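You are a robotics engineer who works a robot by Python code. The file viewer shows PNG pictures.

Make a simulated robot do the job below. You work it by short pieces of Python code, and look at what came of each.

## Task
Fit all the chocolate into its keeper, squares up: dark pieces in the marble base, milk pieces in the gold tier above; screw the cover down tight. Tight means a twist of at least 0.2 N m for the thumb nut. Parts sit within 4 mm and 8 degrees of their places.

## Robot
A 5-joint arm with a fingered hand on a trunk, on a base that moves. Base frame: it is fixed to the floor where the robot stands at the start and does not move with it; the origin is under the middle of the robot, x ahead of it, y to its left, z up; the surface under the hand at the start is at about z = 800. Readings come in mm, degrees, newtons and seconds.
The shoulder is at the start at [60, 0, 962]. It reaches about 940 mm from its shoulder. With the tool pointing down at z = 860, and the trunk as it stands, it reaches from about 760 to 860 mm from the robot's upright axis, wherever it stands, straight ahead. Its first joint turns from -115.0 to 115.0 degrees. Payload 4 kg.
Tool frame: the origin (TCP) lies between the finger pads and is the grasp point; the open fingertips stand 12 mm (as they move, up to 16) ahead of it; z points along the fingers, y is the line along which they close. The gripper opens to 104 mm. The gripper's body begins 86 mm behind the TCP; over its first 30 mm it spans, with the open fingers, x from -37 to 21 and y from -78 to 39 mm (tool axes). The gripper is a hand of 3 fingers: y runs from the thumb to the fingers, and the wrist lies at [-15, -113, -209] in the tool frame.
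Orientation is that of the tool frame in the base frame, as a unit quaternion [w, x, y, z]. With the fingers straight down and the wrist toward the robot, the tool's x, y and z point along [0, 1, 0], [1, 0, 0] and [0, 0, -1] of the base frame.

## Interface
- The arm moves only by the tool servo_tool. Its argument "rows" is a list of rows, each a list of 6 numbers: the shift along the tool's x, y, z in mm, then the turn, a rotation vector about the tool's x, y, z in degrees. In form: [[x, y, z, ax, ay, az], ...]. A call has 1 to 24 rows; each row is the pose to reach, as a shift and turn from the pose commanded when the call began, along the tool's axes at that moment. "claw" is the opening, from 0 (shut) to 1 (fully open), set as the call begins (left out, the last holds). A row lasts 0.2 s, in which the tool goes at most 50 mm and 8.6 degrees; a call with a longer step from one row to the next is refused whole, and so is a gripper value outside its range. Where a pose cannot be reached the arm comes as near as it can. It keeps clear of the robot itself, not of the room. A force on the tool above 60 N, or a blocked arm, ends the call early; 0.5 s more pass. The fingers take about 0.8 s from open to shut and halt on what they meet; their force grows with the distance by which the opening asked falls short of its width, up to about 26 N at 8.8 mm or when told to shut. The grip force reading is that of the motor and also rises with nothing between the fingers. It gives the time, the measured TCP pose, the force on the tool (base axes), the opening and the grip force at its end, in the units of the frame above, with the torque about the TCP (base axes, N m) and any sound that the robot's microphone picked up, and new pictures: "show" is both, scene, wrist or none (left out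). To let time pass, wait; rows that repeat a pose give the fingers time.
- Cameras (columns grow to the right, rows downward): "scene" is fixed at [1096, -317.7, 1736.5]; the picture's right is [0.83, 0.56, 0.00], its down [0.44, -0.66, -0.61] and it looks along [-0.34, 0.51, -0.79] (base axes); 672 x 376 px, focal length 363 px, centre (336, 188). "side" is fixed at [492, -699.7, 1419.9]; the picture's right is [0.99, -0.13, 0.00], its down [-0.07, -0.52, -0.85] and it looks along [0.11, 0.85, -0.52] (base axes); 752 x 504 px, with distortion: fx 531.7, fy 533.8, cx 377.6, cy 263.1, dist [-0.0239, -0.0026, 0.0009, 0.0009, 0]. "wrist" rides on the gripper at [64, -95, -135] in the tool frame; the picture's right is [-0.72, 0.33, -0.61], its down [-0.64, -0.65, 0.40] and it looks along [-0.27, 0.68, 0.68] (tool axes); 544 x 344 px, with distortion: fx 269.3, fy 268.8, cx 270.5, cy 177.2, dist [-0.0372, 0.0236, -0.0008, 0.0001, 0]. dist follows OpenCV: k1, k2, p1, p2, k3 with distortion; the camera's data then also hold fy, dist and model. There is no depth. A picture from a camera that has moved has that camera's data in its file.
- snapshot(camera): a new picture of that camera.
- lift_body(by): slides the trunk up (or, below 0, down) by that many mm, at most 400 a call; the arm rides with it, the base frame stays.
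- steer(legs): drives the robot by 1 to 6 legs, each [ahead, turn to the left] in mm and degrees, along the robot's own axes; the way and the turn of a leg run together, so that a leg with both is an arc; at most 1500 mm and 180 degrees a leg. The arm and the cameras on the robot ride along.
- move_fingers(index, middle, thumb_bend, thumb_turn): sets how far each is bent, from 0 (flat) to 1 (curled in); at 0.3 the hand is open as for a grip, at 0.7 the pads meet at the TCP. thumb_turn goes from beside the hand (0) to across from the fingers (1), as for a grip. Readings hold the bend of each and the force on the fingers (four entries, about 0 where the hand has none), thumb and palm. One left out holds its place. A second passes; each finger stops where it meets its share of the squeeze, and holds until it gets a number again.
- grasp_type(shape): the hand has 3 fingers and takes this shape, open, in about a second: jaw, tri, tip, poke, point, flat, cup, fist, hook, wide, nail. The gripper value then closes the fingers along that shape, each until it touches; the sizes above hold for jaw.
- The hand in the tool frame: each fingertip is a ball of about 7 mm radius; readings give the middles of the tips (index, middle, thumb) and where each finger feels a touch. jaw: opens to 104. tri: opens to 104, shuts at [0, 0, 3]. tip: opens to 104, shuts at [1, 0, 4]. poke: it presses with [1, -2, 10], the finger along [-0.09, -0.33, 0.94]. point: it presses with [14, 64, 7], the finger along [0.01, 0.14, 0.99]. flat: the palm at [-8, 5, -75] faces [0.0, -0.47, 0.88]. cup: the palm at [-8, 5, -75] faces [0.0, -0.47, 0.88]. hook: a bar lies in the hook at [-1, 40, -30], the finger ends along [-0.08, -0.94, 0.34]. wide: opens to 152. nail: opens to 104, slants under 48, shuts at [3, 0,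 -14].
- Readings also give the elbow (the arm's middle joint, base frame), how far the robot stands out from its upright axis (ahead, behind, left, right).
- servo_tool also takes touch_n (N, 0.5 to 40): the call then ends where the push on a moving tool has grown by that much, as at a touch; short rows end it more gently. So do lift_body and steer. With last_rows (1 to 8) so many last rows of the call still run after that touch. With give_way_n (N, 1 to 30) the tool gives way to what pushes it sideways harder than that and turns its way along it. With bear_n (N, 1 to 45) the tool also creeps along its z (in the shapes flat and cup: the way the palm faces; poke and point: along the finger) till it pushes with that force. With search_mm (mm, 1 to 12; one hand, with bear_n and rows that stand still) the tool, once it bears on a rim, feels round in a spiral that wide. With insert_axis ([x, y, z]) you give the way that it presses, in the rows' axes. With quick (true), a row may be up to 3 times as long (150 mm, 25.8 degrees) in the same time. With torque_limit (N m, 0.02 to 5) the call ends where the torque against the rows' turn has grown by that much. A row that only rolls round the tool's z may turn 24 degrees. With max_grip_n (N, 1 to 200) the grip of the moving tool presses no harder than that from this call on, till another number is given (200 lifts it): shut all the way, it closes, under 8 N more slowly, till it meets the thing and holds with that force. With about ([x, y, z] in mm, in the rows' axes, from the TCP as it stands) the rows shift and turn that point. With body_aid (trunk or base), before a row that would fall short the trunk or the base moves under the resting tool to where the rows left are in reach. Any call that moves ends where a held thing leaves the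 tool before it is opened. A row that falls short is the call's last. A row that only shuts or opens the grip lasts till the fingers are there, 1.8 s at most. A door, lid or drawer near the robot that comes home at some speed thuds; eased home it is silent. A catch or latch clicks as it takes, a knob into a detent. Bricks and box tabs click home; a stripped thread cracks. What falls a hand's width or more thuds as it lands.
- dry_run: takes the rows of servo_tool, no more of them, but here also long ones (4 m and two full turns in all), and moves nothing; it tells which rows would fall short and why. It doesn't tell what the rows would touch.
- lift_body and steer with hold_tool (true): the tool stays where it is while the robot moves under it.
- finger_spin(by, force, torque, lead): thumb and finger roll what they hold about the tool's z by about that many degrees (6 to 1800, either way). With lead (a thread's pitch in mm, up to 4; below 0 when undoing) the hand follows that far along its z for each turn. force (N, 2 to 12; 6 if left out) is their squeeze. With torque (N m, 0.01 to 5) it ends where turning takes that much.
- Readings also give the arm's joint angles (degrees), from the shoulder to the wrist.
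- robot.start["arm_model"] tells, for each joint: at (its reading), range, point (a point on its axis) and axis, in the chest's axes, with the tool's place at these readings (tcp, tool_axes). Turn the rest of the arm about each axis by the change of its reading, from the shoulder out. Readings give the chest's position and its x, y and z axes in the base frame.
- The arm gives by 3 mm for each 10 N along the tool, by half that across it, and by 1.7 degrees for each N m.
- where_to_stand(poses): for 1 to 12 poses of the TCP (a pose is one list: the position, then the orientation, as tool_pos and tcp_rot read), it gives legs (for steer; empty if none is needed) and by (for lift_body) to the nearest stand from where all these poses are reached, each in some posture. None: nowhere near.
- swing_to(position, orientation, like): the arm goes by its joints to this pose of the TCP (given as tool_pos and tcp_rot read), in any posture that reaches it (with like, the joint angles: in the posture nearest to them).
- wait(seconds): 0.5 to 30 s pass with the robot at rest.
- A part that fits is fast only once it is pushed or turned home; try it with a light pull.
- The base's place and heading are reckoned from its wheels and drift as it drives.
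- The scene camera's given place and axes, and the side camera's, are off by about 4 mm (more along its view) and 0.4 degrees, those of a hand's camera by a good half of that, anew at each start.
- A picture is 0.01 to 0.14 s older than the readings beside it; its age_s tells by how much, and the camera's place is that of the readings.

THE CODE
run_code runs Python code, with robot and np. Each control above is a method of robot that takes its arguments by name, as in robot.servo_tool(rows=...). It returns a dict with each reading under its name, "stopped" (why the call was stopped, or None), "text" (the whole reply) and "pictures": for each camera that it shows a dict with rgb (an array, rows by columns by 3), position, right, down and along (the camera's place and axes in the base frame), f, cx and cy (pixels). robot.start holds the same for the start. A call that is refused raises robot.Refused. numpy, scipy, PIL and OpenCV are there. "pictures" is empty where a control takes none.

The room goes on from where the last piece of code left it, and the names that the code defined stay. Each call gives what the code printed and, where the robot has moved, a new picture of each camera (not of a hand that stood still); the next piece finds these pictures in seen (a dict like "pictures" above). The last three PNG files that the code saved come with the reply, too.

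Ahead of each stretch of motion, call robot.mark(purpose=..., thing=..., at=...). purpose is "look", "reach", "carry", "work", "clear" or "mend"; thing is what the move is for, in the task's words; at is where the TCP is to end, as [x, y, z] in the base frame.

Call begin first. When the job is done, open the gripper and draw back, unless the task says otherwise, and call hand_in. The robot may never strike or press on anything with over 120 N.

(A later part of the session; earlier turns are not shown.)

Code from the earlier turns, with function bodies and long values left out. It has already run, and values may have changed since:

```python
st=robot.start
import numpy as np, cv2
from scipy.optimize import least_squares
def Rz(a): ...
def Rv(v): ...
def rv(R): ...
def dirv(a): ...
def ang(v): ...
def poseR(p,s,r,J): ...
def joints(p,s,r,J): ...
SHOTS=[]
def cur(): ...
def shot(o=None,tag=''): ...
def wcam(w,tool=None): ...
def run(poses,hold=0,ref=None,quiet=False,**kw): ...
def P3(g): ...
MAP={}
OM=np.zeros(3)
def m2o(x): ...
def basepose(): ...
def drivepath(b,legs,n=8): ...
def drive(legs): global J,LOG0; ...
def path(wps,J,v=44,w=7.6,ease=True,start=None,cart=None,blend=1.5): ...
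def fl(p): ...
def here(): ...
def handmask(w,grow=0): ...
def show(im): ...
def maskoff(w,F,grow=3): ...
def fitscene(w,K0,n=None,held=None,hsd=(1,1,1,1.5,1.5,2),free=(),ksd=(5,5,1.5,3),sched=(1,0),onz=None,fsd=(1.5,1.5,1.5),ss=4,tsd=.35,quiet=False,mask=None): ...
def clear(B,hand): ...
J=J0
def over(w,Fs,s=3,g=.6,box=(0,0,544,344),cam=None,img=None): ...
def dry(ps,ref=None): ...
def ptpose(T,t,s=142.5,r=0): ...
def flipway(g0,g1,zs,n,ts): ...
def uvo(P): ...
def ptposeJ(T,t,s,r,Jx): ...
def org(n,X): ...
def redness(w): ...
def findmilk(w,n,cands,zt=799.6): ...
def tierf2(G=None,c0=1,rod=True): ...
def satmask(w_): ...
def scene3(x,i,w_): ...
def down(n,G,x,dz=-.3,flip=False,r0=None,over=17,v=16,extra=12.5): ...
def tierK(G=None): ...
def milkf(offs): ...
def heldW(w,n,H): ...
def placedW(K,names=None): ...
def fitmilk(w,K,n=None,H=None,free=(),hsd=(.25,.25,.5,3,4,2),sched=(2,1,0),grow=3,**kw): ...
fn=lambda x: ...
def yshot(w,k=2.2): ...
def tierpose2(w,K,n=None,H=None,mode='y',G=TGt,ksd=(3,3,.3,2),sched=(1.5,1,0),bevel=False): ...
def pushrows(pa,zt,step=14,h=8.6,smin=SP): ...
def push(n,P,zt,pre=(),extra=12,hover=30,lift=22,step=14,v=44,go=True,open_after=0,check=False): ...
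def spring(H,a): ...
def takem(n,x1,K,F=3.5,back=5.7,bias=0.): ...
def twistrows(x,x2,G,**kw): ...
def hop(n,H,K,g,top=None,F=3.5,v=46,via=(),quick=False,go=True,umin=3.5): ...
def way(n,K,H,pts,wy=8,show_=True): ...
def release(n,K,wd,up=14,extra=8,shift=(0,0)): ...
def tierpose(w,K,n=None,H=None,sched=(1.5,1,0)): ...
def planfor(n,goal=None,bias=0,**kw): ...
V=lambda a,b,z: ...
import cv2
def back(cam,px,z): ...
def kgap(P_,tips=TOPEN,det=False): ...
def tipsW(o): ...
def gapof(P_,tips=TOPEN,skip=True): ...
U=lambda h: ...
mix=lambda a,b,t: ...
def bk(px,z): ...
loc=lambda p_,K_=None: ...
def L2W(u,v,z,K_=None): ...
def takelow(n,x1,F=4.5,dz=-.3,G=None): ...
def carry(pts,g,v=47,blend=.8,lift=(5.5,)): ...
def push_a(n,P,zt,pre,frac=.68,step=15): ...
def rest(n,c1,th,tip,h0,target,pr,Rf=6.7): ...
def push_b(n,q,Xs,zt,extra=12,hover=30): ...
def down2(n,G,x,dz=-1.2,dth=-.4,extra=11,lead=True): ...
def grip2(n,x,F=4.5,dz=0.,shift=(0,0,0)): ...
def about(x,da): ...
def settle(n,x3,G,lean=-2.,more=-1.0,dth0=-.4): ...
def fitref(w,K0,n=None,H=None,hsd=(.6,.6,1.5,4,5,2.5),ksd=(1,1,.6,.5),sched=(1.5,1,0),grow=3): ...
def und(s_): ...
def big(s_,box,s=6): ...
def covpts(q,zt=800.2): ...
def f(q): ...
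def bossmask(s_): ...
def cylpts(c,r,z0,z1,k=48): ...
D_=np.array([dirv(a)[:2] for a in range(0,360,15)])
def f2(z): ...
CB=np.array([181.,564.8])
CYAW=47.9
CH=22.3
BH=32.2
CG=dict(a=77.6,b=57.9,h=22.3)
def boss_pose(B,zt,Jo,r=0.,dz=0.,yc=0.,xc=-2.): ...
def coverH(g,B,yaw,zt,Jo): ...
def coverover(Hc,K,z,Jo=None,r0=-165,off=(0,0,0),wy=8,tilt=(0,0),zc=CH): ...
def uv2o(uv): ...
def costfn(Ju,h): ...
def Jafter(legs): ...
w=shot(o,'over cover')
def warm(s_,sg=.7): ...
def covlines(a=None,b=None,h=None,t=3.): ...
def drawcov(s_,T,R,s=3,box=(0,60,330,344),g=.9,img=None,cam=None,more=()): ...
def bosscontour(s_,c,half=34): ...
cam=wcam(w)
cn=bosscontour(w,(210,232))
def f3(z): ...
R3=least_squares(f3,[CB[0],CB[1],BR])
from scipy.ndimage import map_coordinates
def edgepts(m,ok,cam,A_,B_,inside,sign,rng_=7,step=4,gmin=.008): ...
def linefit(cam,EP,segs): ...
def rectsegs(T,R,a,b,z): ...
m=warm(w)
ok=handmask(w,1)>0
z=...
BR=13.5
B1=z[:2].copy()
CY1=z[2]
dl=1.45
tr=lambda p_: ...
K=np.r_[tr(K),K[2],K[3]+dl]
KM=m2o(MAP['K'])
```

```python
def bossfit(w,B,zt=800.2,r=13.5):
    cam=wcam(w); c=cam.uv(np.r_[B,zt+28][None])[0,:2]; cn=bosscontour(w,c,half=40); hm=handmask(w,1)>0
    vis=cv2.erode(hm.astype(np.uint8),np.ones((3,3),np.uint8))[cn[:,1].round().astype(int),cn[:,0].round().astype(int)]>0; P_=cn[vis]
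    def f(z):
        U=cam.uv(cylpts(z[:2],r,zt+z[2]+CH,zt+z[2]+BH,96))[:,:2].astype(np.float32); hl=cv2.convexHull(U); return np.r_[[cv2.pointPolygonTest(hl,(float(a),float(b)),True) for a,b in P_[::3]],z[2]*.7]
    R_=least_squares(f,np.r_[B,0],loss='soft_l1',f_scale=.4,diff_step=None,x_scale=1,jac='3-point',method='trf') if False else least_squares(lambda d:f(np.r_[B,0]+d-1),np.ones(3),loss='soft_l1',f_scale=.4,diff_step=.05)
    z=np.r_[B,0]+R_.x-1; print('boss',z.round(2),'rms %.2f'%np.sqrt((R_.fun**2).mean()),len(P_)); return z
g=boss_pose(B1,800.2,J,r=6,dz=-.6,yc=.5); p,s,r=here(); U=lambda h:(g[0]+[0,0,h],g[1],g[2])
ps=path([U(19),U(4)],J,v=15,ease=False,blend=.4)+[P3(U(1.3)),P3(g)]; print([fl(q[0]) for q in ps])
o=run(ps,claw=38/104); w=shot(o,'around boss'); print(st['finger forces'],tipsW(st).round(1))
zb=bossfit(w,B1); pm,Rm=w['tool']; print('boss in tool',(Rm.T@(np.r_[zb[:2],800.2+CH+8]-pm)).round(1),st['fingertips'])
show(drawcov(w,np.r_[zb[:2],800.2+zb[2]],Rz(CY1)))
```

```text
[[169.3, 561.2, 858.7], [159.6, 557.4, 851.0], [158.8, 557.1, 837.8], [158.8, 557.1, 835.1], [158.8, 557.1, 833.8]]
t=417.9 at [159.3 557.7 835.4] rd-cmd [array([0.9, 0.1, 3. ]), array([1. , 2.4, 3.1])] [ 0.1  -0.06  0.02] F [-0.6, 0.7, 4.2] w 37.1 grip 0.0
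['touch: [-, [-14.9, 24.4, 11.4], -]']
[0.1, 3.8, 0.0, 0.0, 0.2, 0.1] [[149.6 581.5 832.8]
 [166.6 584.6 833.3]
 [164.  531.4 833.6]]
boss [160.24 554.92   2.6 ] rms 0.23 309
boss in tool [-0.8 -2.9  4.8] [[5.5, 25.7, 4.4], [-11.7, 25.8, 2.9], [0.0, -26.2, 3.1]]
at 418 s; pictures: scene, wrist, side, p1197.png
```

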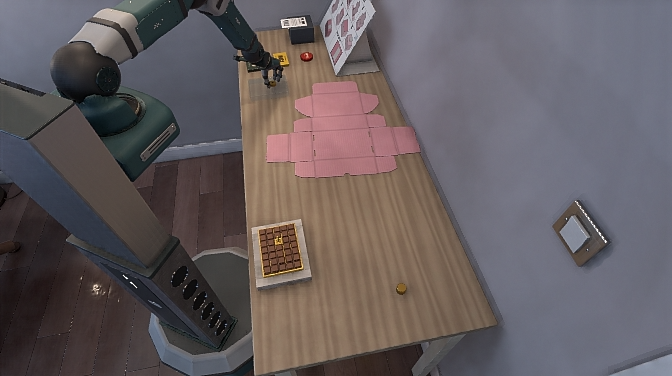

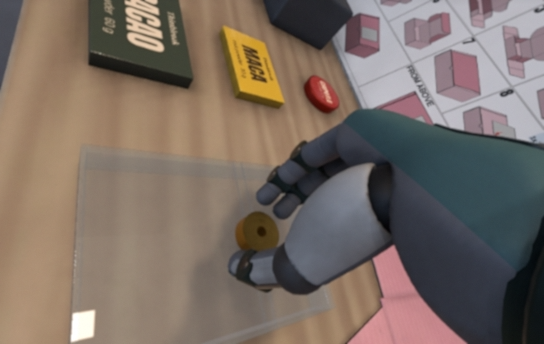

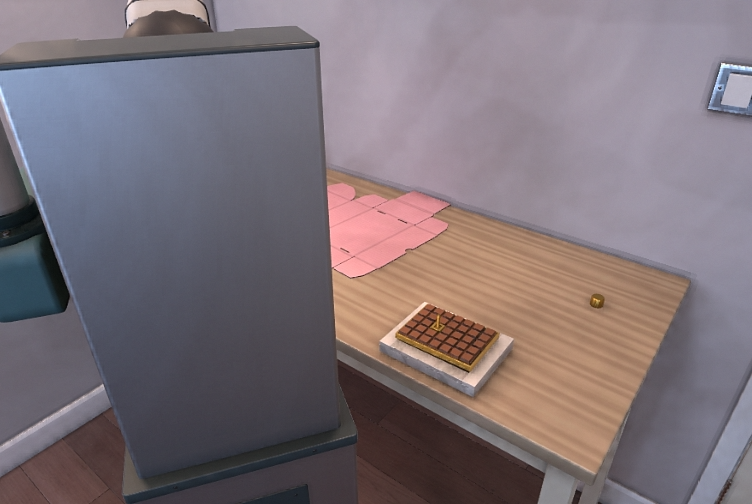

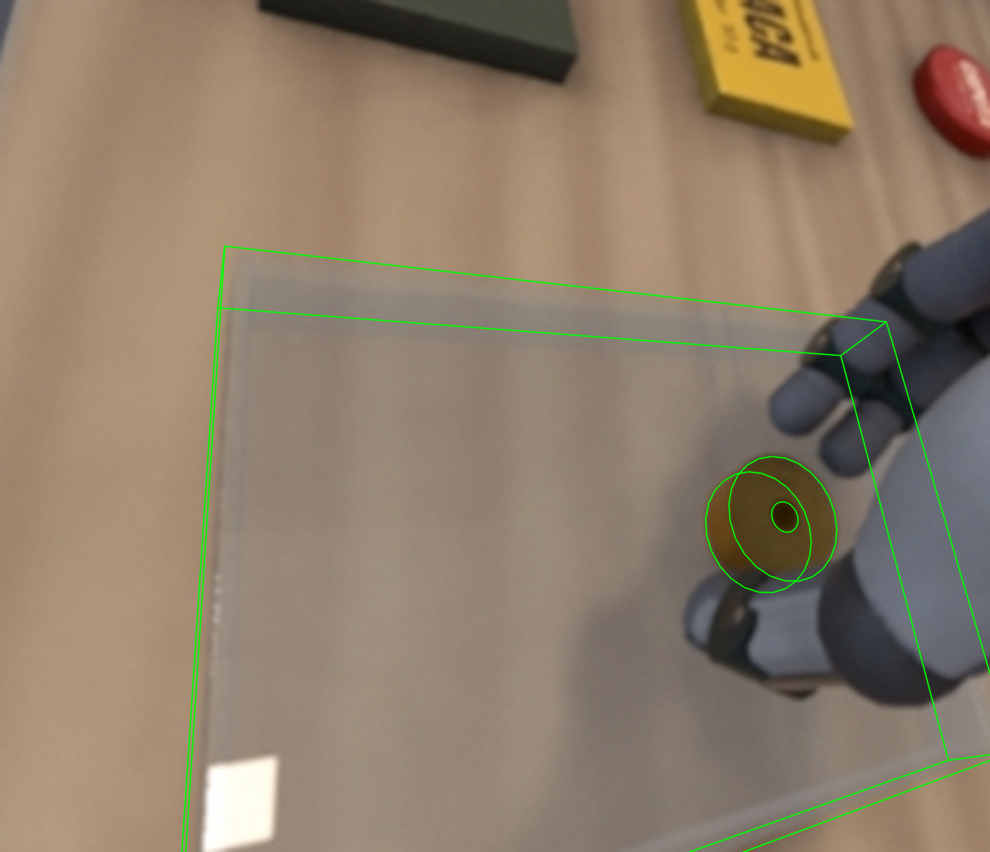

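```python
def covfit(w,T0,R0,tsd=(3,3,1),rsd=(.3,.3,3),rng0=7,m=None,use=(1,1),ok=None,bossr=None,its=3,quiet=False):
    cam=wcam(w); m=warm(w) if m is None else m; hm=handmask(w,1)>0; ok=hm if ok is None else ok&hm
    cn=bosscontour(w,cam.uv((T0+R0@[0,0,28])[None])[0,:2],half=40); vis=cv2.erode(hm.astype(np.uint8),np.ones((3,3),np.uint8))[cn[:,1].round().astype(int),cn[:,0].round().astype(int)]>0; P_=cn[vis][::4]
    piv=np.array([0,0,28.])
    def pose(z):
        R=R0@Rv(z[3:6]); return T0+R0@(piv+z[:3])-R@piv,R
    def fb(z):
        T,R=pose(z); U=cam.uv(cylpts((0,0),z[6],CH,BH,96)@R.T+T)[:,:2]; hl=ConvexHull(U).equations; return (P_@hl[:,:2].T+hl[:,2]).max(1)
    z=np.r_[np.zeros(6),bossr or 13.7]
    for it in range(its):
        T,R=pose(z); C=T+R@[-20,0,0]
        E1=[edgepts(m,ok,cam,A_,B_,C,1,rng_=rng0 if it==0 else 3.5) for A_,B_ in rectsegs(T,R,CG['a']+.2,CG['b']+.1,CH)] if use[0] else [[]]*4
        E2=[edgepts(m,ok,cam,A_,B_,C,-1,rng_=3,gmin=.003) for A_,B_ in rectsegs(T,R,CG['ia'],CG['ib'],0)] if use[1] and it else [[]]*4
        def f(z):
            T,R=pose(z); return np.r_[linefit(cam,E1,rectsegs(T,R,CG['a']+.2,CG['b']+.1,CH)),linefit(cam,E2,rectsegs(T,R,CG['ia'],CG['ib'],0))*.7,fb(z),z[:3]/tsd*1.5,z[3:6]/rsd*1.5,(z[6]-(bossr or 13.7))/(.05 if bossr else .5)]
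        R_=least_squares(f,z,loss='soft_l1',f_scale=.4); z=R_.x
    if not quiet: print('cover moved',z.round(2),[len(e) for e in E1],[len(e) for e in E2],len(P_),'rms %.2f'%np.sqrt((R_.fun**2).mean()))
    return pose(z)
from scipy.spatial import ConvexHull
T0,R0=covfit(SHOTS[-2],np.r_[B1,800.4],Rz(CY1),tsd=(3,3,2)); print(T0)
T1,R1=covfit(w,np.r_[B1,800.6],Rz(CY1),tsd=(3,3,1.5)); print(T1,'boss in tool',(Rm.T@(T1+R1@[0,0,CH+8]-pm)).round(1))
print([(R1.T@(pm+Rm@t-T1)-[0,0,CH]).round(1) for t in w['tips']])
show(drawcov(w,T1,R1))
```

```text
cover moved [ 0.03  0.17  0.1  -0.42  0.14  0.04 13.44] [18, 13, 38, 24] [18, 17, 37, 22] 116 rms 0.36
[160.44134833 557.7973492  800.50043848]
cover moved [-0.61 -1.1  -0.43 -0.03  0.08  0.14 13.79] [16, 3, 35, 23] [18, 2, 34, 3] 78 rms 0.36
[160.85970084 556.62469017 800.17365427] boss in tool [-1.7 -1.3  4.8]
[array([11.7, 25.4,  8.9]), array([25.1, 14.4,  9.4]), array([-17.1, -18.2,   9.7])]
at 418 s; pictures: p1198.png
```

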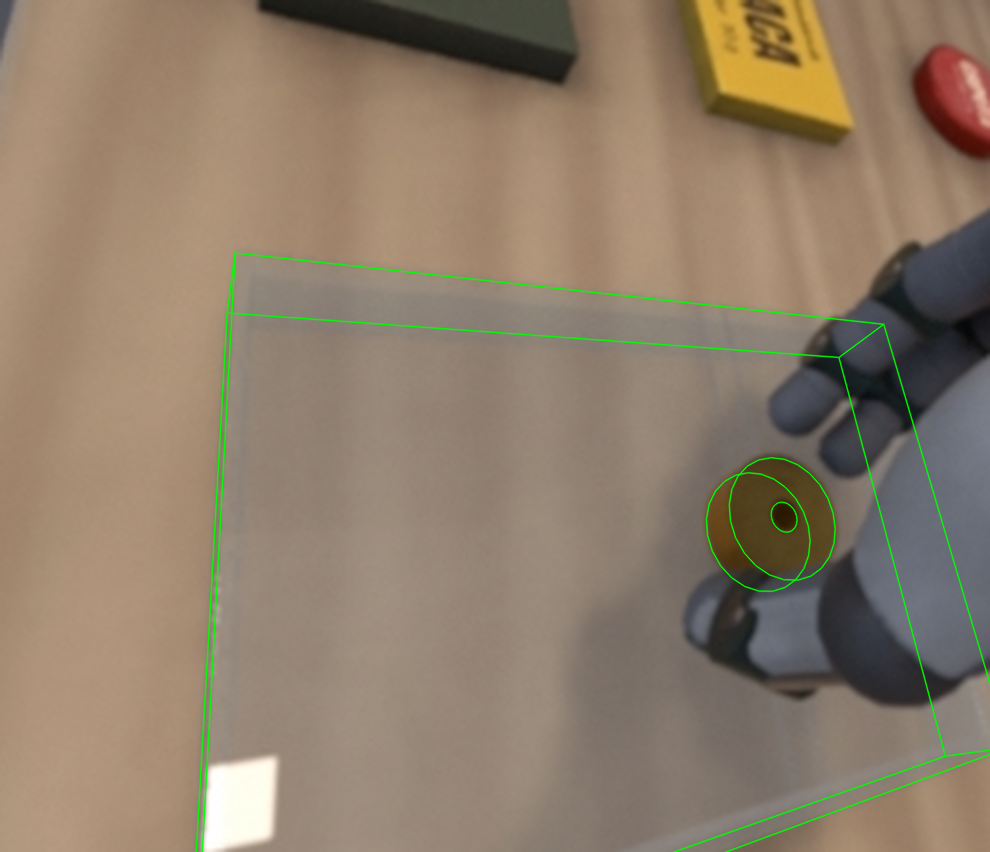

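```python
p,s,r=here(); Rc=cur()[1]
# keep the commanded depth, shift 1.5 mm toward the thumb, pitch the thumb down a little, roll back to 4.3
piv=np.array([-2,0,11.8]); C_=p+Rc@piv+Rc@[0,-1.3,0]+[0,0,-.3]
gq=ptpose(C_,piv,s-.7,4.3); print(gq,p,s,r)
R_n=P3(gq)[1]; print('thumb, index tip z change',[round(((gq[0]+R_n@t)-(p+Rc@t))[2],2) for t in (np.array([3,-26,11.5]),np.array([6,24,12.]),np.array([-14,24,11.4]))])
robot.mark(purpose='reach',thing='cover',at=fl(gq[0]))
o=run([P3(gq)]*3,claw=0,max_grip_n=18)
if o['finger_force']<12: o=run([cur()],claw=0,max_grip_n=18)
w=shot(o,'grip boss'); pm,Rm=w['tool']; print(st['finger forces'],st['fingertips'])
T1,R1=covfit(w,T1,Rz(CY1),tsd=(3,3,1.5)); print(T1,ang(R1[:2,0]),'boss in tool',(Rm.T@(T1+R1@[0,0,CH+8]-pm)).round(1))
print([(R1.T@(pm+Rm@t-T1)-[0,0,CH]).round(1) for t in w['tips']])
show(drawcov(w,T1,R1))
```

```text
(array([159.37267494, 556.21752855, 835.06057878]), np.float64(142.05342559635034), 4.3) [159.29995449 557.72001695 835.38516025] 142.75342559635033 5.899538676548706
thumb, index tip z change [np.float64(-0.73), np.float64(-0.11), np.float64(0.21)]
t=419.0 at [159.  556.3 835.7] rd-cmd [array([-0.6, -1. ,  1.4]), array([-1.3,  1.5,  1.8])] [-0.05  0.07 -0.06] F [0.9, -0.7, 8.0] w 15.9 grip 5.8
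['mean force: [0.06, -0.87, 7.74]', 'touch: [[3.9, 12.0, 4.4], [-11.0, 12.4, 8.2], [3.7, -23.6, 12.0]]']
t=419.4 at [158.7 556.6 835.9] rd-cmd [array([-0. ,  0.4,  0.5]), array([-2. ,  1.6,  1.5])] [-0.05  0.02 -0.02] F [-0.6, -0.5, 6.6] w 17.7 grip 18.1
['mean force: [0.59, -0.93, 7.53]', 'touch: [[4.9, 11.3, 3.8], [-8.8, 12.4, 4.7], [1.1, -15.8, 6.1]]']
[11.2, 6.2, 0.0, 0.1, 24.0, 0.0] [[5.8, 16.4, 3.4], [-10.7, 16.1, 4.0], [0.3, -17.9, 3.1]]
cover moved [ 0.08  0.88 -0.11 -0.17 -0.08 -0.06 13.2 ] [17, 5, 35, 22] [20, 3, 34, 3] 43 rms 0.51
[160.34102261 557.23319387 800.06870205] 49.139807572275295 boss in tool [-1.9  0.3  5.5]
[array([ 4. , 17.3, 10.7]), array([16.7,  6.9,  9.3]), array([-12.9, -13.1,  10.2])]
at 419 s; pictures: scene, wrist, side, p1199.png
```

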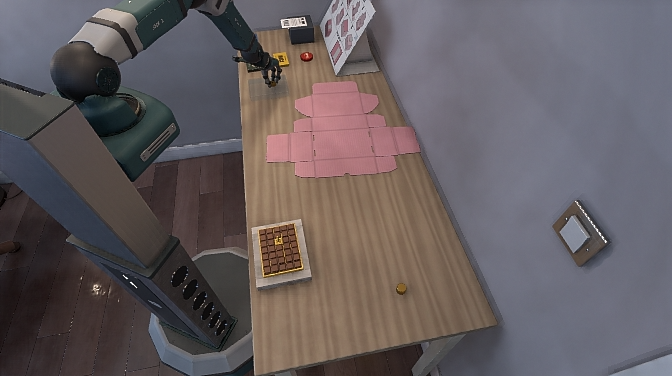

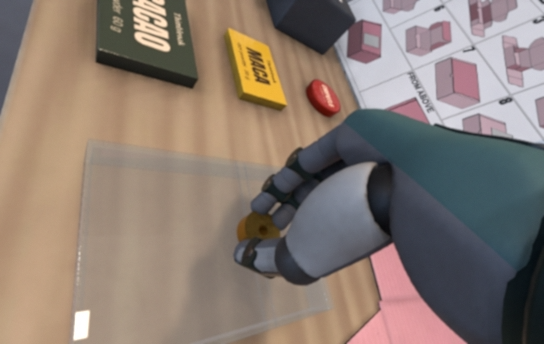

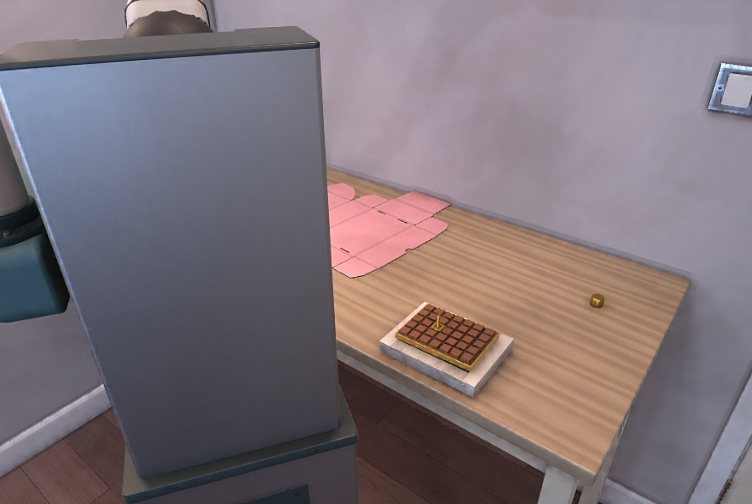

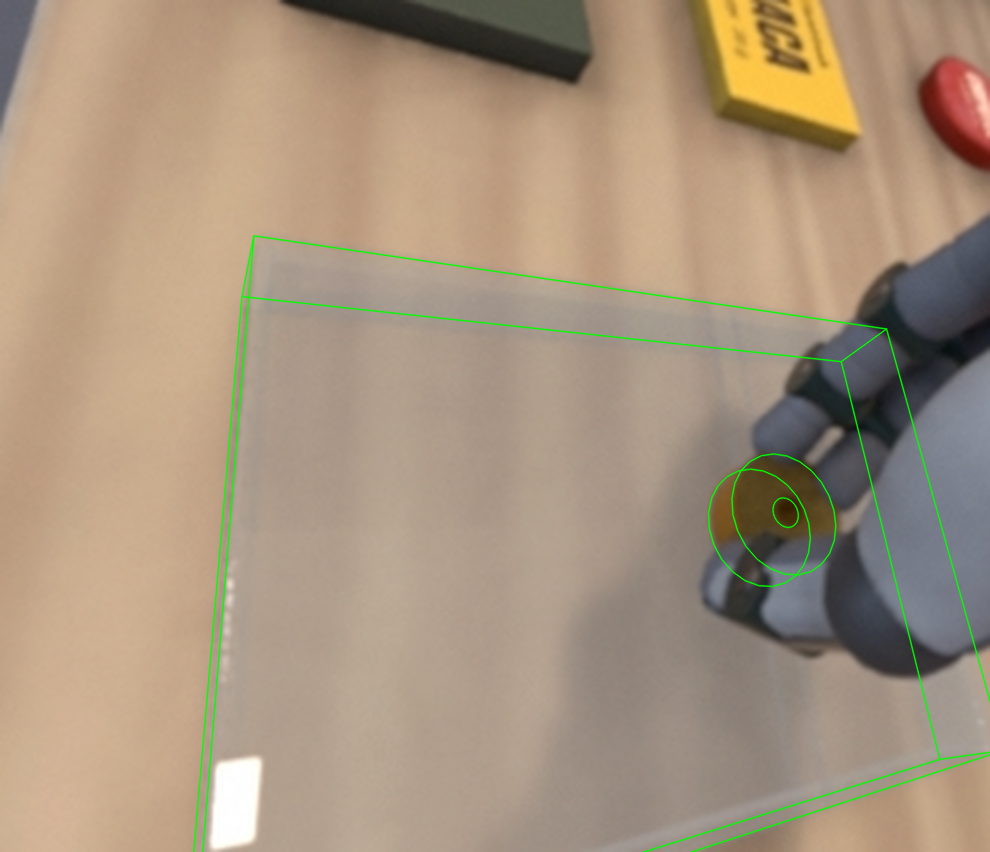

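```python
Hc0=(Rm.T@(T1-pm),Rm.T@R1); p,s,r=here()
robot.mark(purpose='carry',thing='cover',at=fl(np.r_[L2W(-20,0,0)[:2],860]))
o=run([P3((p+[0,0,h],s,r)) for h in (3,9,17)],claw=0,max_grip_n=18); w=shot(o,'lift cover'); print(st['finger forces'],st['fingertips'],st['force'],st['torque'])
```

```text
t=420.5 at [158.5 556.4 852.3] rd-cmd [array([-0.1, -2.3, -1.8]), array([-1.6,  0.6, -2.3])] [ 0.03  0.06 -0.01] F [-0.2, 0.2, -1.0] w 16.6 grip 18.3
['touch: [[3.9, 9.8, 4.1], [-10.4, 11.9, 3.1], [-1.6, -13.1, 2.6]]']
[8.6, 7.2, 0.0, 0.1, 13.7, 0.0] [[5.3, 14.3, 4.5], [-10.7, 16.1, 4.0], [0.3, -17.9, 3.1]] [-0.2, 0.2, -1.0] [0.03, 0.01, 0.02]
at 420 s; pictures: scene, wrist, side
```

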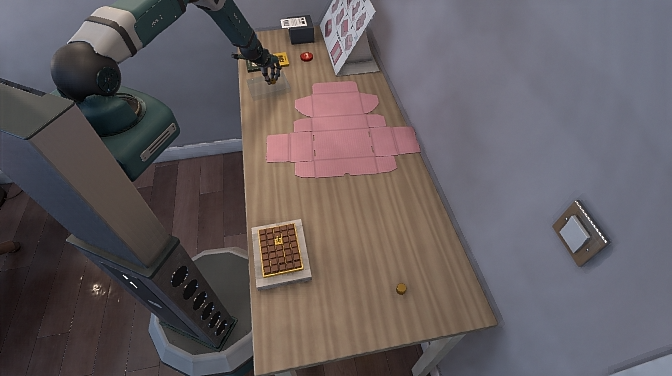

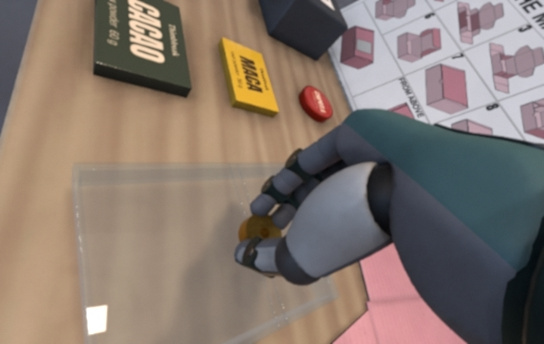

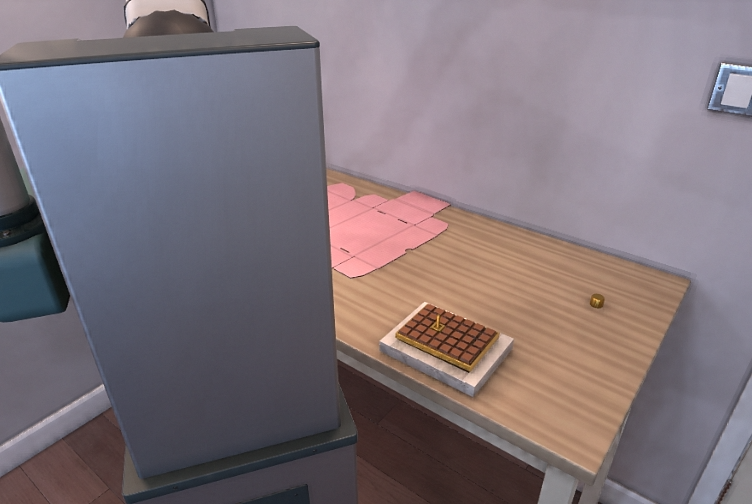

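```python
def heldcov(w,Hc,rsd=(4,4,3),tsd=(1,1,1.5),**kw):
    pm,Rm=w['tool']; T,R=covfit(w,pm+Rm@Hc[0],Rm@Hc[1],tsd=tsd,rsd=rsd,bossr=13.55,**kw)
    print('rim centre',T.round(1),'tilt',rv(Rz(-ang(R[:2,0]))@R).round(1)[:2],'yaw %.1f'%ang(R[:2,0]),'balls',[(R.T@(pm+Rm@t-T)-[0,0,CH]).round(1).tolist() for t in w['tips']])
    return (Rm.T@(T-pm),Rm.T@R),T,R
Hc1,T1,R1=heldcov(w,Hc0,rng0=10,its=4)
show(drawcov(w,T1,R1))
```

```text
cover moved [ 0.62 -1.89 -0.25  0.31 -1.55  7.43 13.42] [17, 3, 37, 20] [18, 2, 37, 12] 34 rms 0.64
rim centre [162.2 556.9 816.2] tilt [ 0.1 -1.6] yaw 56.6 balls [[4.7, 16.8, 9.6], [17.2, 6.7, 9.0], [-14.7, -9.3, 10.9]]
at 420 s; pictures: p1200.png
```

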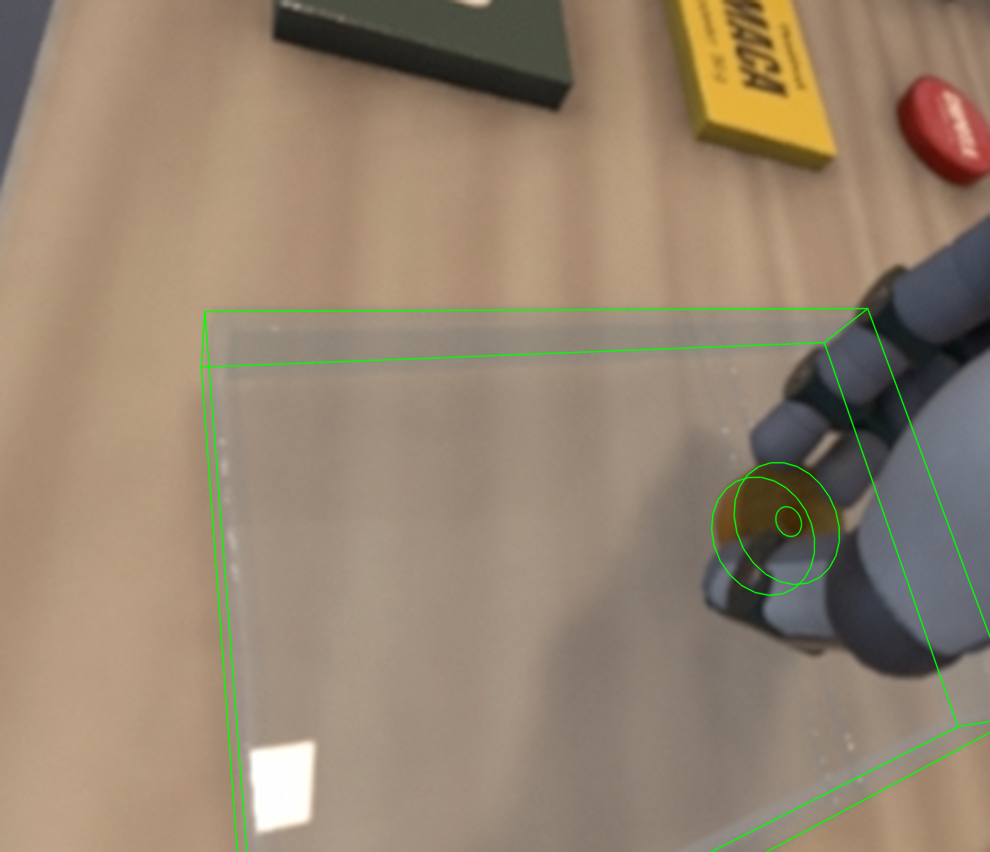

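```python
print('boss in tool',(Hc1[0]+Hc1[1]@[0,0,CH+8]).round(1))
hd=st['robot x, y, heading'][2]
for dd in (0,20,30,40,50,60):
    Jo=J+dd*dirv(hd); g2,e=coverover(Hc1,K,850,Jo); print(dd,'r2 %.1f s %.1f'%(g2[2],g2[1]),e,'rod %.0f nut %.0f'%(np.linalg.norm(g2[0][:2]-Jo[:2]),np.linalg.norm(m2o(MAP['nut'])[:2]-Jo[:2])),np.round(joints(*g2,Jo),0))
print(clear(drivepath(basepose(),[[45,0]])[1:],np.array([700,0.])))
```

```text
boss in tool [-3.5 -0.9  5.6]
0 r2 -158.7 s 215.3 [-3.7 -8.   0.1] rod 349 nut 702 [  21.   64.   99.   52. -159.]
20 r2 -163.3 s 216.1 [-3.  -5.3  0.1] rod 348 nut 702 [  18.   64.   99.   53. -163.]
30 r2 -165.6 s 216.3 [-2.5 -4.   0.1] rod 349 nut 702 [  16.   64.   99.   54. -166.]
40 r2 -167.9 s 216.6 [-1.9 -2.8  0. ] rod 349 nut 702 [  14.   64.   98.   54. -168.]
50 r2 -170.3 s 216.7 [-1.2 -1.6  0. ] rod 350 nut 702 [  12.   64.   98.   54. -170.]
60 r2 -172.6 s 216.8 [-0.3 -0.4  0. ] rod 351 nut 702 [  10.   64.   98.   54. -173.]
(np.float64(136.83713917504082), np.float64(199.36956395147354), np.float64(176.05986584701918))
at 420 s; pictures: none, as the robot has not moved
```

```python
CORN=np.array([[x_-20,y_,z_] for x_ in np.linspace(-77.6,77.6,9) for y_ in np.linspace(-57.5,57.5,7) for z_ in (0,CH)])
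def covclear(P_,Hc):
    p_,R_=P_; W=(CORN@Hc[1].T+Hc[0])@R_.T+p_; q=(W-np.r_[K[:2],0])@Rz(K[3]); near=(abs(q[:,0])<115)&(abs(q[:,1])<95)
    return W[:,2].min()-803,(W[near,2].min()-869 if near.any() else 99)
def flipplan(g0,g1,Hc,J,vmax=46,amax=8.1,N=400):
    t=np.linspace(0,1,N); sm=lambda x:np.clip(x,0,1)**2*(3-2*np.clip(x,0,1)); tp=.55*sm(t)+.45*t; tr=.5*sm((t-.04)/.9)+.5*np.clip((t-.04)/.9,0,1)
    zz=g0[0][2]+(g1[0][2]-g0[0][2])*sm(t/.8)+ (48*np.sin(np.pi*np.clip(t/.97,0,1))**1.1)+12*sm(t/.08)*(1-sm(t/.8))
    G_=flipway(g0,g1,list(zip(tp,zz)),None,tr); D=[(q[0],poseR(*q,J)[0]) for q in G_]
    c=np.array([max(np.linalg.norm(b[0]-a[0])/vmax,np.linalg.norm(rv(a[1].T@b[1]))/amax) for a,b in zip(D,D[1:])]); L=np.r_[0,np.cumsum(c)]
    n_=int(np.ceil(L[-1]+1.1)); wt=np.ones(n_); wt[0]=.5; wt[-1]=.4; Ts=np.cumsum(wt)/wt.sum()*L[-1]; idx=np.clip(np.searchsorted(L,Ts-1e-9),0,N-1); idx[-1]=N-1
    return [D[i] for i in idx],[G_[i] for i in idx]
Jo=J+40*dirv(hd); p,s,r=here(); g0=(p+40*dirv(hd),s,r); g1,e=coverover(Hc1,K,883,Jo)
ps,gs=flipplan(g0,g1,Hc1,Jo); print(len(ps))
for P_,g_ in zip(ps,gs): print(uvo(P_[0][:2]).round(),round(P_[0][2]),round(g_[1]),round(g_[2]),np.round(covclear(P_,Hc1)),np.round(joints(*g_,Jo)))
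```

```text
21
[-284.  561.] 866 142 4 [23. 99.] [104.  73.  81. -11.   4.]
[-245.  558.] 884 142 -5 [32. 99.] [103.  67.  91. -16.  -5.]
[-206.  554.] 895 143 -14 [35. 99.] [101.  62.  99. -19. -14.]
[-170.  551.] 905 144 -22 [39. 99.] [100.  59. 106. -20. -22.]
[-133.  548.] 914 146 -31 [44. 99.] [ 98.  55. 112. -21. -31.]
[-95. 545.] 923 149 -40 [52. 99.] [ 96.  52. 117. -20. -40.]
[-58. 541.] 930 153 -49 [61. 99.] [ 94.  50. 121. -17. -49.]
[-23. 538.] 936 157 -58 [73. 99.] [ 92.  47. 124. -14. -58.]
[ 11. 535.] 941 162 -66 [72. 99.] [ 90.  45. 126.  -9. -66.]
[ 46. 532.] 946 168 -74 [71. 99.] [ 87.  44. 127.  -3. -74.]
[ 80. 529.] 949 174 -83 [71. 99.] [ 83.  43. 127.   3. -83.]
[115. 526.] 952 180 -91 [72. 99.] [ 79.  43. 127.  10. -91.]
[152. 523.] 954 187 -100 [75. 99.] [  74.   43.  126.   18. -100.]
[193. 519.] 955 194 -110 [80. 99.] [  68.   44.  125.   25. -110.]
[238. 515.] 955 201 -121 [86. 99.] [  60.   46.  123.   32. -121.]
[284. 511.] 952 206 -131 [92. 89.] [  51.   48.  120.   38. -131.]
[327. 507.] 948 211 -141 [89. 60.] [  42.   50.  117.   43. -141.]
[372. 503.] 941 214 -151 [86. 36.] [  32.   52.  113.   48. -151.]
[414. 500.] 932 216 -161 [82. 21.] [  24.   55.  109.   52. -161.]
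[458. 496.] 921 217 -168 [77. 11.] [  16.   58.  104.   55. -168.]
[475. 494.] 919 217 -168 [75.  9.] [  14.   59.  101.   56. -168.]
at 420 s; pictures: none, as the robot has not moved
```

```python
robot.mark(purpose='carry',thing='cover',at=fl(np.r_[L2W(-20,0,0)[:2],860]))
o=drive([[40.,0.]]); assert not o['stopped'] and o['finger_force']>12
g0=here(); g1,e=coverover(Hc1,K,883,J); print(g1,e)
ps,gs=flipplan(g0,g1,Hc1,J); t=dry(ps); print(len(ps),t[:300]); assert t.startswith('every row')
o=run(ps,claw=0,max_grip_n=18); w=shot(o,'cover over keeper'); print(st['finger forces'],st['fingertips'],st['joint angles'])
```

```text
t=421.8 drove [[40.0, 0.0]] stopped None base [348.9, -103.2, 104.2] w 15.5 grip 17.8
['touch: [[3.9, 10.0, 4.2], [-9.2, 12.7, 4.6], [-1.8, -13.0, 3.3]]']
(array([676.83758511,  20.46820111, 919.31496045]), np.float64(216.54501437796165), np.float64(-167.71652749230643)) [-2.  -2.9  0. ]
21 every row is in reach
fingertips at the last pose, as now bent (base frame): [[662.0, 14.0, 918.0], [658.0, 31.0, 915.0], [693.0, 23.0, 918.0]]
t=427.0 at [674.7  23.  921.8] rd-cmd [array([-1.3,  2.2,  2.5]), array([-3.9,  3.9,  3.5])] [-0.1  -0.07  0.13] F [0.5, 0.1, -0.7] w 15.6 grip 18.1
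['touch: [[3.6, 9.4, 4.1], [-9.8, 10.7, 4.0], [-1.2, -13.2, 2.9]]']
[9.4, 8.0, 0.1, 0.0, 16.1, 0.0] [[5.7, 12.9, 3.6], [-11.9, 15.6, 3.4], [1.1, -16.6, 3.7]] [90.1, 58.7, 0.0, 101.9, 0.0, 55.9, -167.6]
at 427 s; pictures: scene, wrist, side
```

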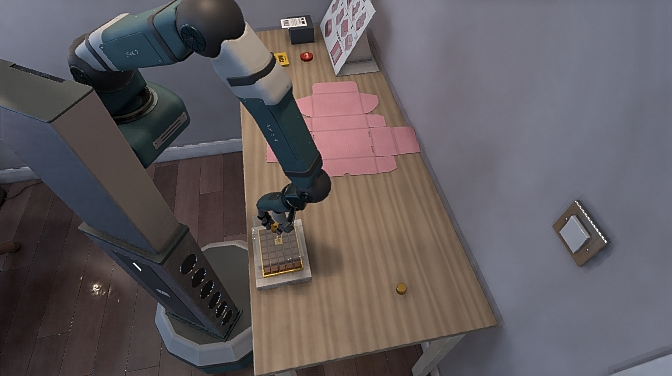

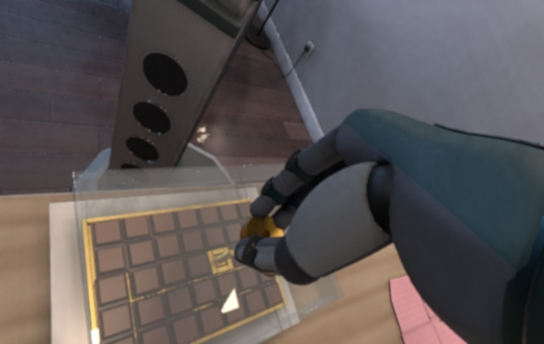

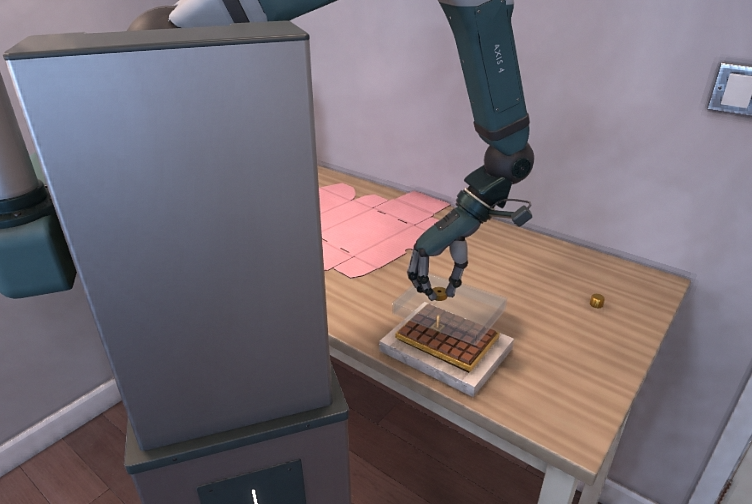

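```python
pm,Rm=w['tool']
show(drawcov(w,pm+Rm@Hc1[0],Rm@Hc1[1],s=4,box=(40,140,350,344),more=[(placedW(K),(0,200,255))]))
b=cv2.resize(seen['side']['rgb'][255:400,370:530],None,fx=7,fy=7,interpolation=cv2.INTER_CUBIC); show(b)
m=warm(w); show((np.clip((cv2.resize(m[140:,40:350],None,fx=4,fy=4,interpolation=cv2.INTER_CUBIC)+.02)/.2,0,1)*255).astype(np.uint8))
```

```text
at 427 s; pictures: p1201.png, p1202.png, p1203.png
```

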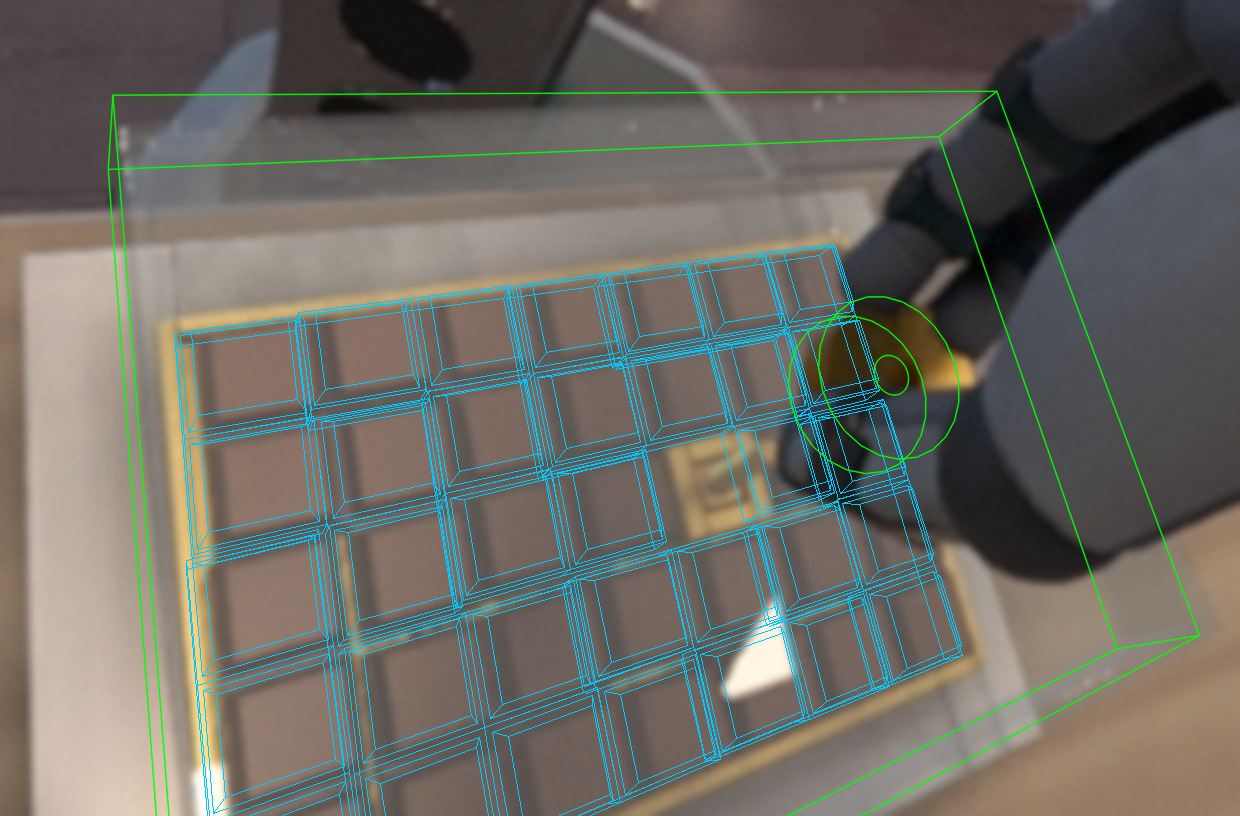

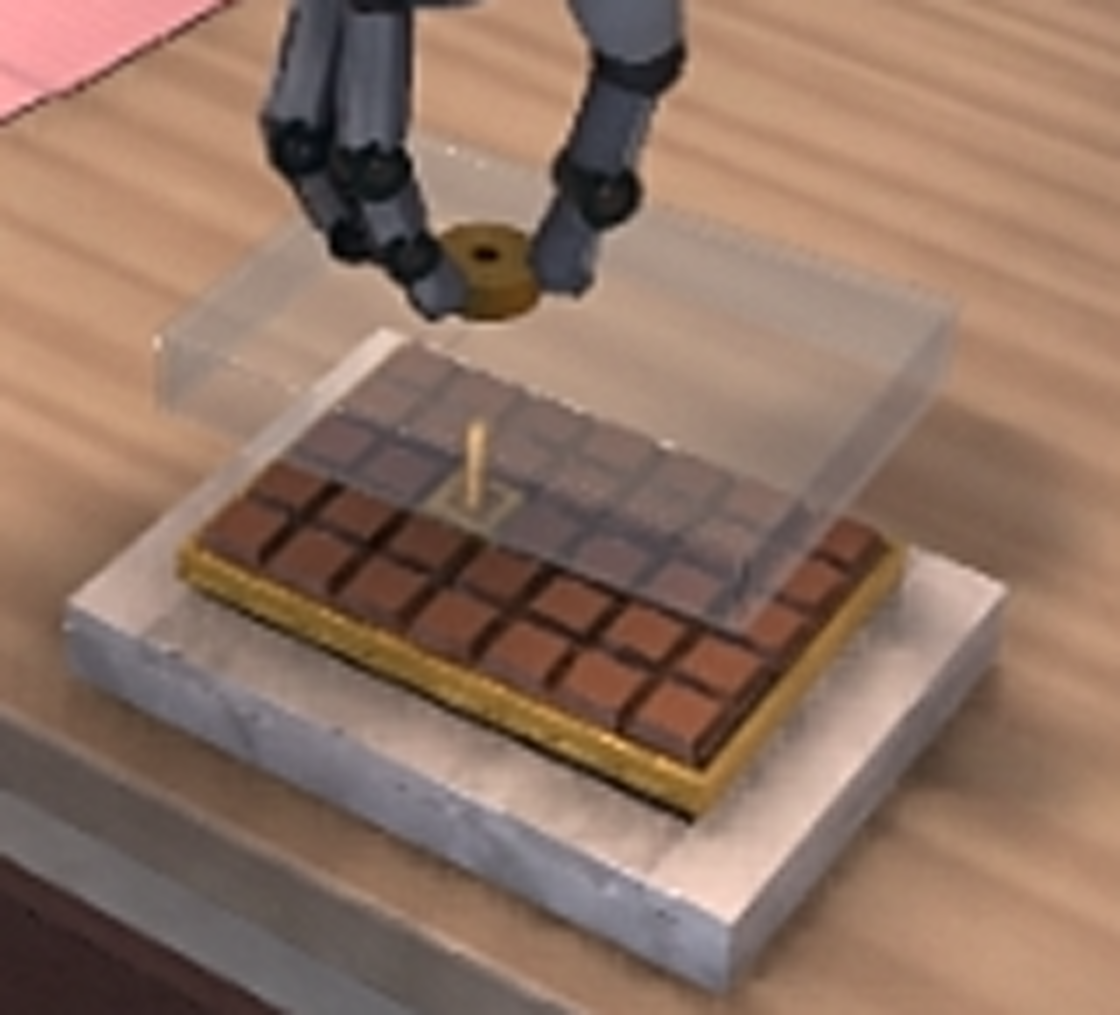

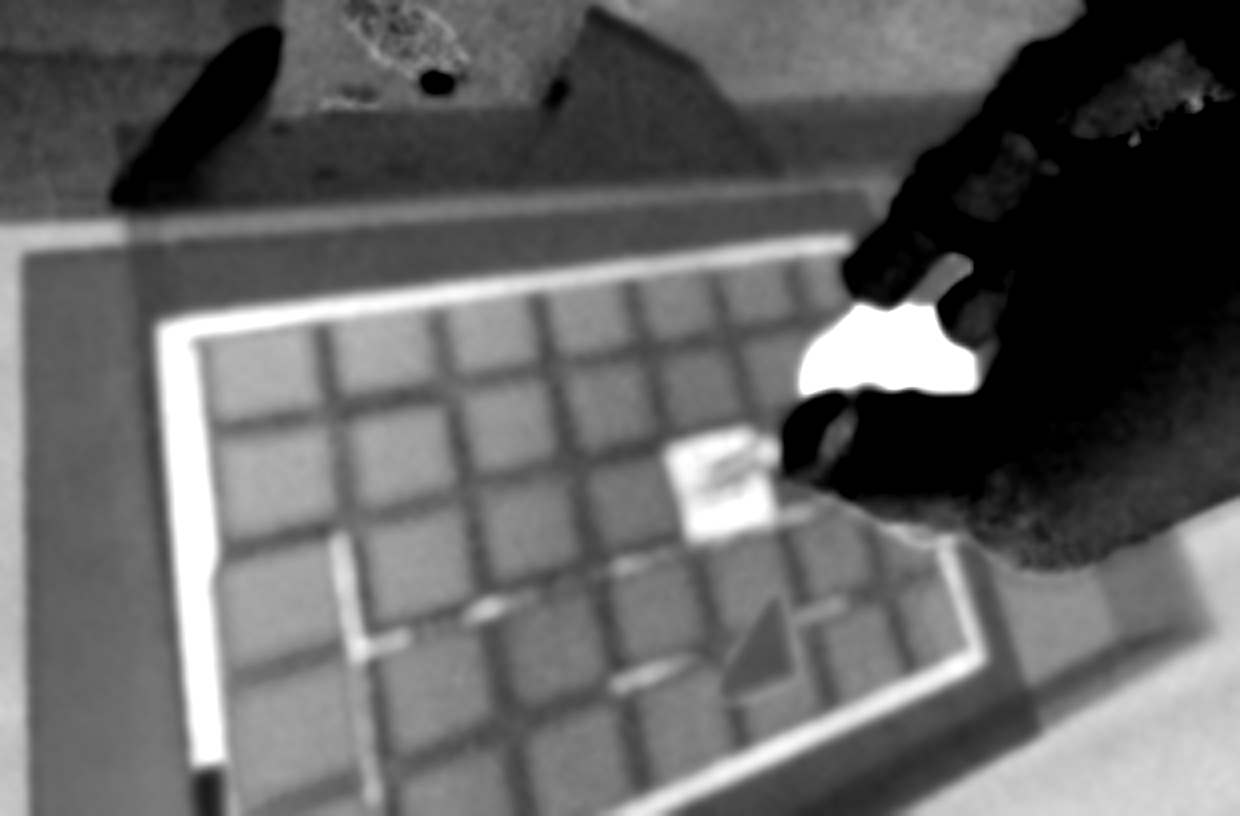

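```python
def glare(w): return cv2.dilate((und(w).min(-1)>215).astype(np.uint8),np.ones((7,7),np.uint8))>0
def bossoff(w,T,R):
    U=wcam(w).uv(cylpts((0,0),15.5,CH,BH)@R.T+T)[:,:2]; mk=np.zeros((344,544),np.uint8); cv2.fillConvexPoly(mk,cv2.convexHull(U.astype(np.int32)),1); return mk>0
def tierthru(w,K0,T,R,sched=(2,1.5,1,0),ksd=(4,4,.8,1.5)):
    m=handmask(w,.5)&~maskoff(w,placedW(K0),3)&~glare(w)&~bossoff(w,T,R)
    return fitscene(w,K0,None,None,free=(),ksd=ksd,tsd=.002,sched=sched,mask=m)[0]
Hc2,T2,R2=heldcov(w,Hc1,rng0=9,its=4,tsd=(2,2,1.2),ok=~glare(w))
K1=tierthru(w,K+[1.5,-1.5,0,0],T2,R2); K1=tierthru(w,K1,T2,R2,sched=(1,0))
def relcov(T,R,K):
    Q=Rz(K[3]); hole=Q.T@(T+R@[0,0,CH-3]-np.r_[K[:2],0])+[20,0,0]; e=Q.T@rv(R@Rz(K[3]+180).T); print('hole off rod (u,v), z',hole.round(2),'tilt u,v, yaw',e.round(2)); return hole,e
relcov(T2,R2,K1)
show(drawcov(w,T2,R2,s=4,box=(40,140,350,344),more=[(placedW(K1),(0,200,255))]))
print('boss in tool',(Hc2[0]+Hc2[1]@[0,0,CH+8]).round(1))
```

```text
cover moved [ 1.01 -1.54  1.13 -1.   -0.25  1.04 13.54] [16, 4, 28, 4] [17, 2, 2, 14] 26 rms 0.53
rim centre [676.4  26.3 886.5] tilt [1.  2.7] yaw 140.8 balls [[2.8, 17.5, 9.7], [16.9, 6.6, 8.5], [-15.4, -6.1, 9.2]]
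pocket [694.96   9.47 827.16 -40.06] lean [-0. -0.] rms 3.8
pocket [694.7    9.56 826.87 -39.95] lean [-0. -0.] rms 3.9
hole off rod (u,v), z [ -5.71   1.46 905.77] tilt u,v, yaw [-1.03 -2.73  0.74]
boss in tool [-5.2 -1.2  4.4]
at 427 s; pictures: p1204.png
```

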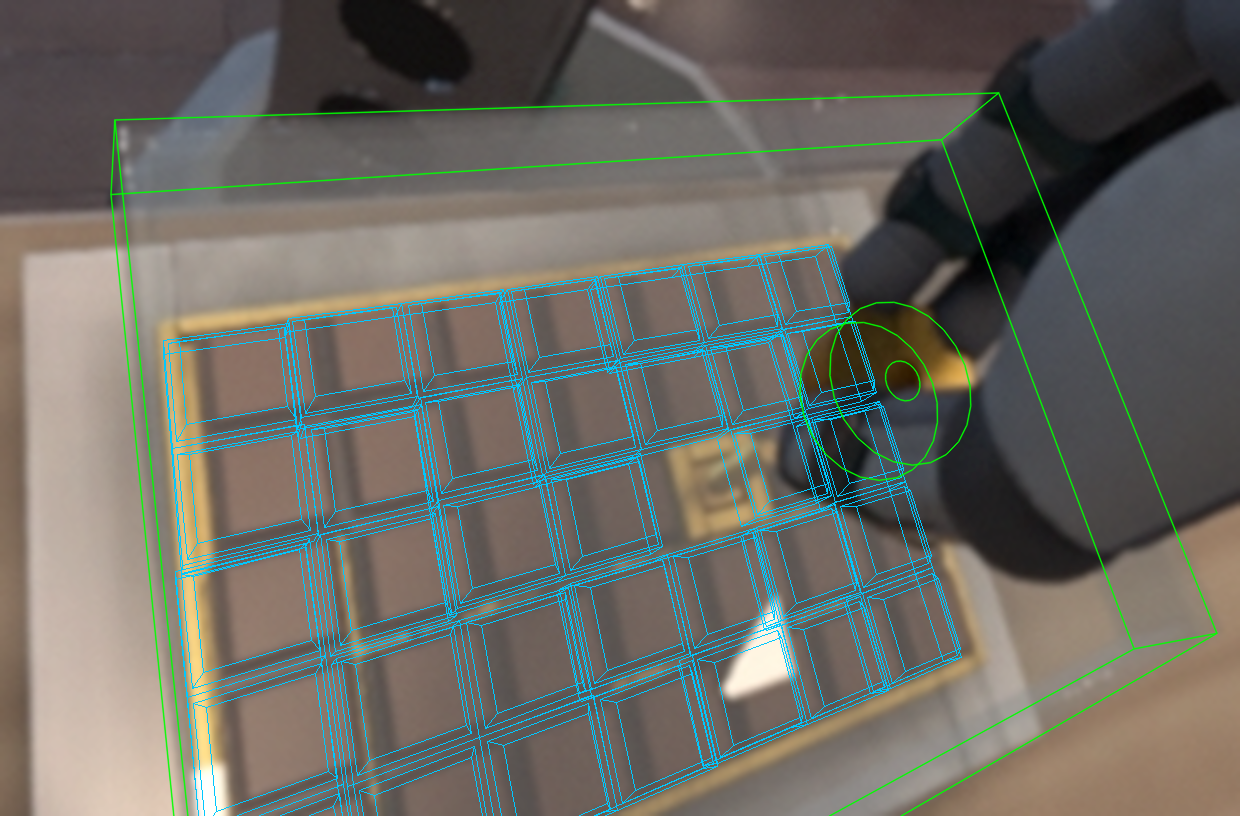

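```python
import io,contextlib
res=[]
for du,dv in ((-2.5,0),(-4,0),(-3,-2),(-3,2)):
    K0=K.copy(); K0[:3]+=Rz(K[3])@[du,dv,0]
    m=handmask(w,.5)&~maskoff(w,placedW(K0),3)&~glare(w)&~bossoff(w,T2,R2)
    out=fitscene(w,K0,None,None,free=(),ksd=(4,4,.8,1.5),tsd=.002,sched=(1.5,1,0),mask=m); res.append((float(out[3].rms),out[0]))
K1=min(res,key=lambda t:t[0])[1]; Kr,_=tierpose(w,K1); relcov(T2,R2,K1); relcov(T2,R2,Kr)
show(drawcov(w,T2,R2,s=4,box=(40,140,350,344),more=[(placedW(K1),(0,200,255))]))
```

```text
pocket [691.6   12.48 826.96 -40.24] lean [ 0. -0.] rms 1.5
pocket [691.58  12.49 826.83 -40.22] lean [ 0. -0.] rms 1.5
pocket [691.64  12.48 827.17 -40.27] lean [-0. -0.] rms 1.6
pocket [691.54  12.49 826.63 -40.2 ] lean [ 0. -0.] rms 1.5
tier [691.05  12.31 827.18 -40.44] moved (u,v,z) [-0.29 -0.48  1.88] spread [-0.54  0.05 -0.89  0.22]
hole off rod (u,v), z [ -1.44   1.11 905.77] tilt u,v, yaw [-1.02 -2.73  1.01]
hole off rod (u,v), z [ -1.16   1.51 905.77] tilt u,v, yaw [-1.01 -2.74  1.23]
at 427 s; pictures: p1205.png
```

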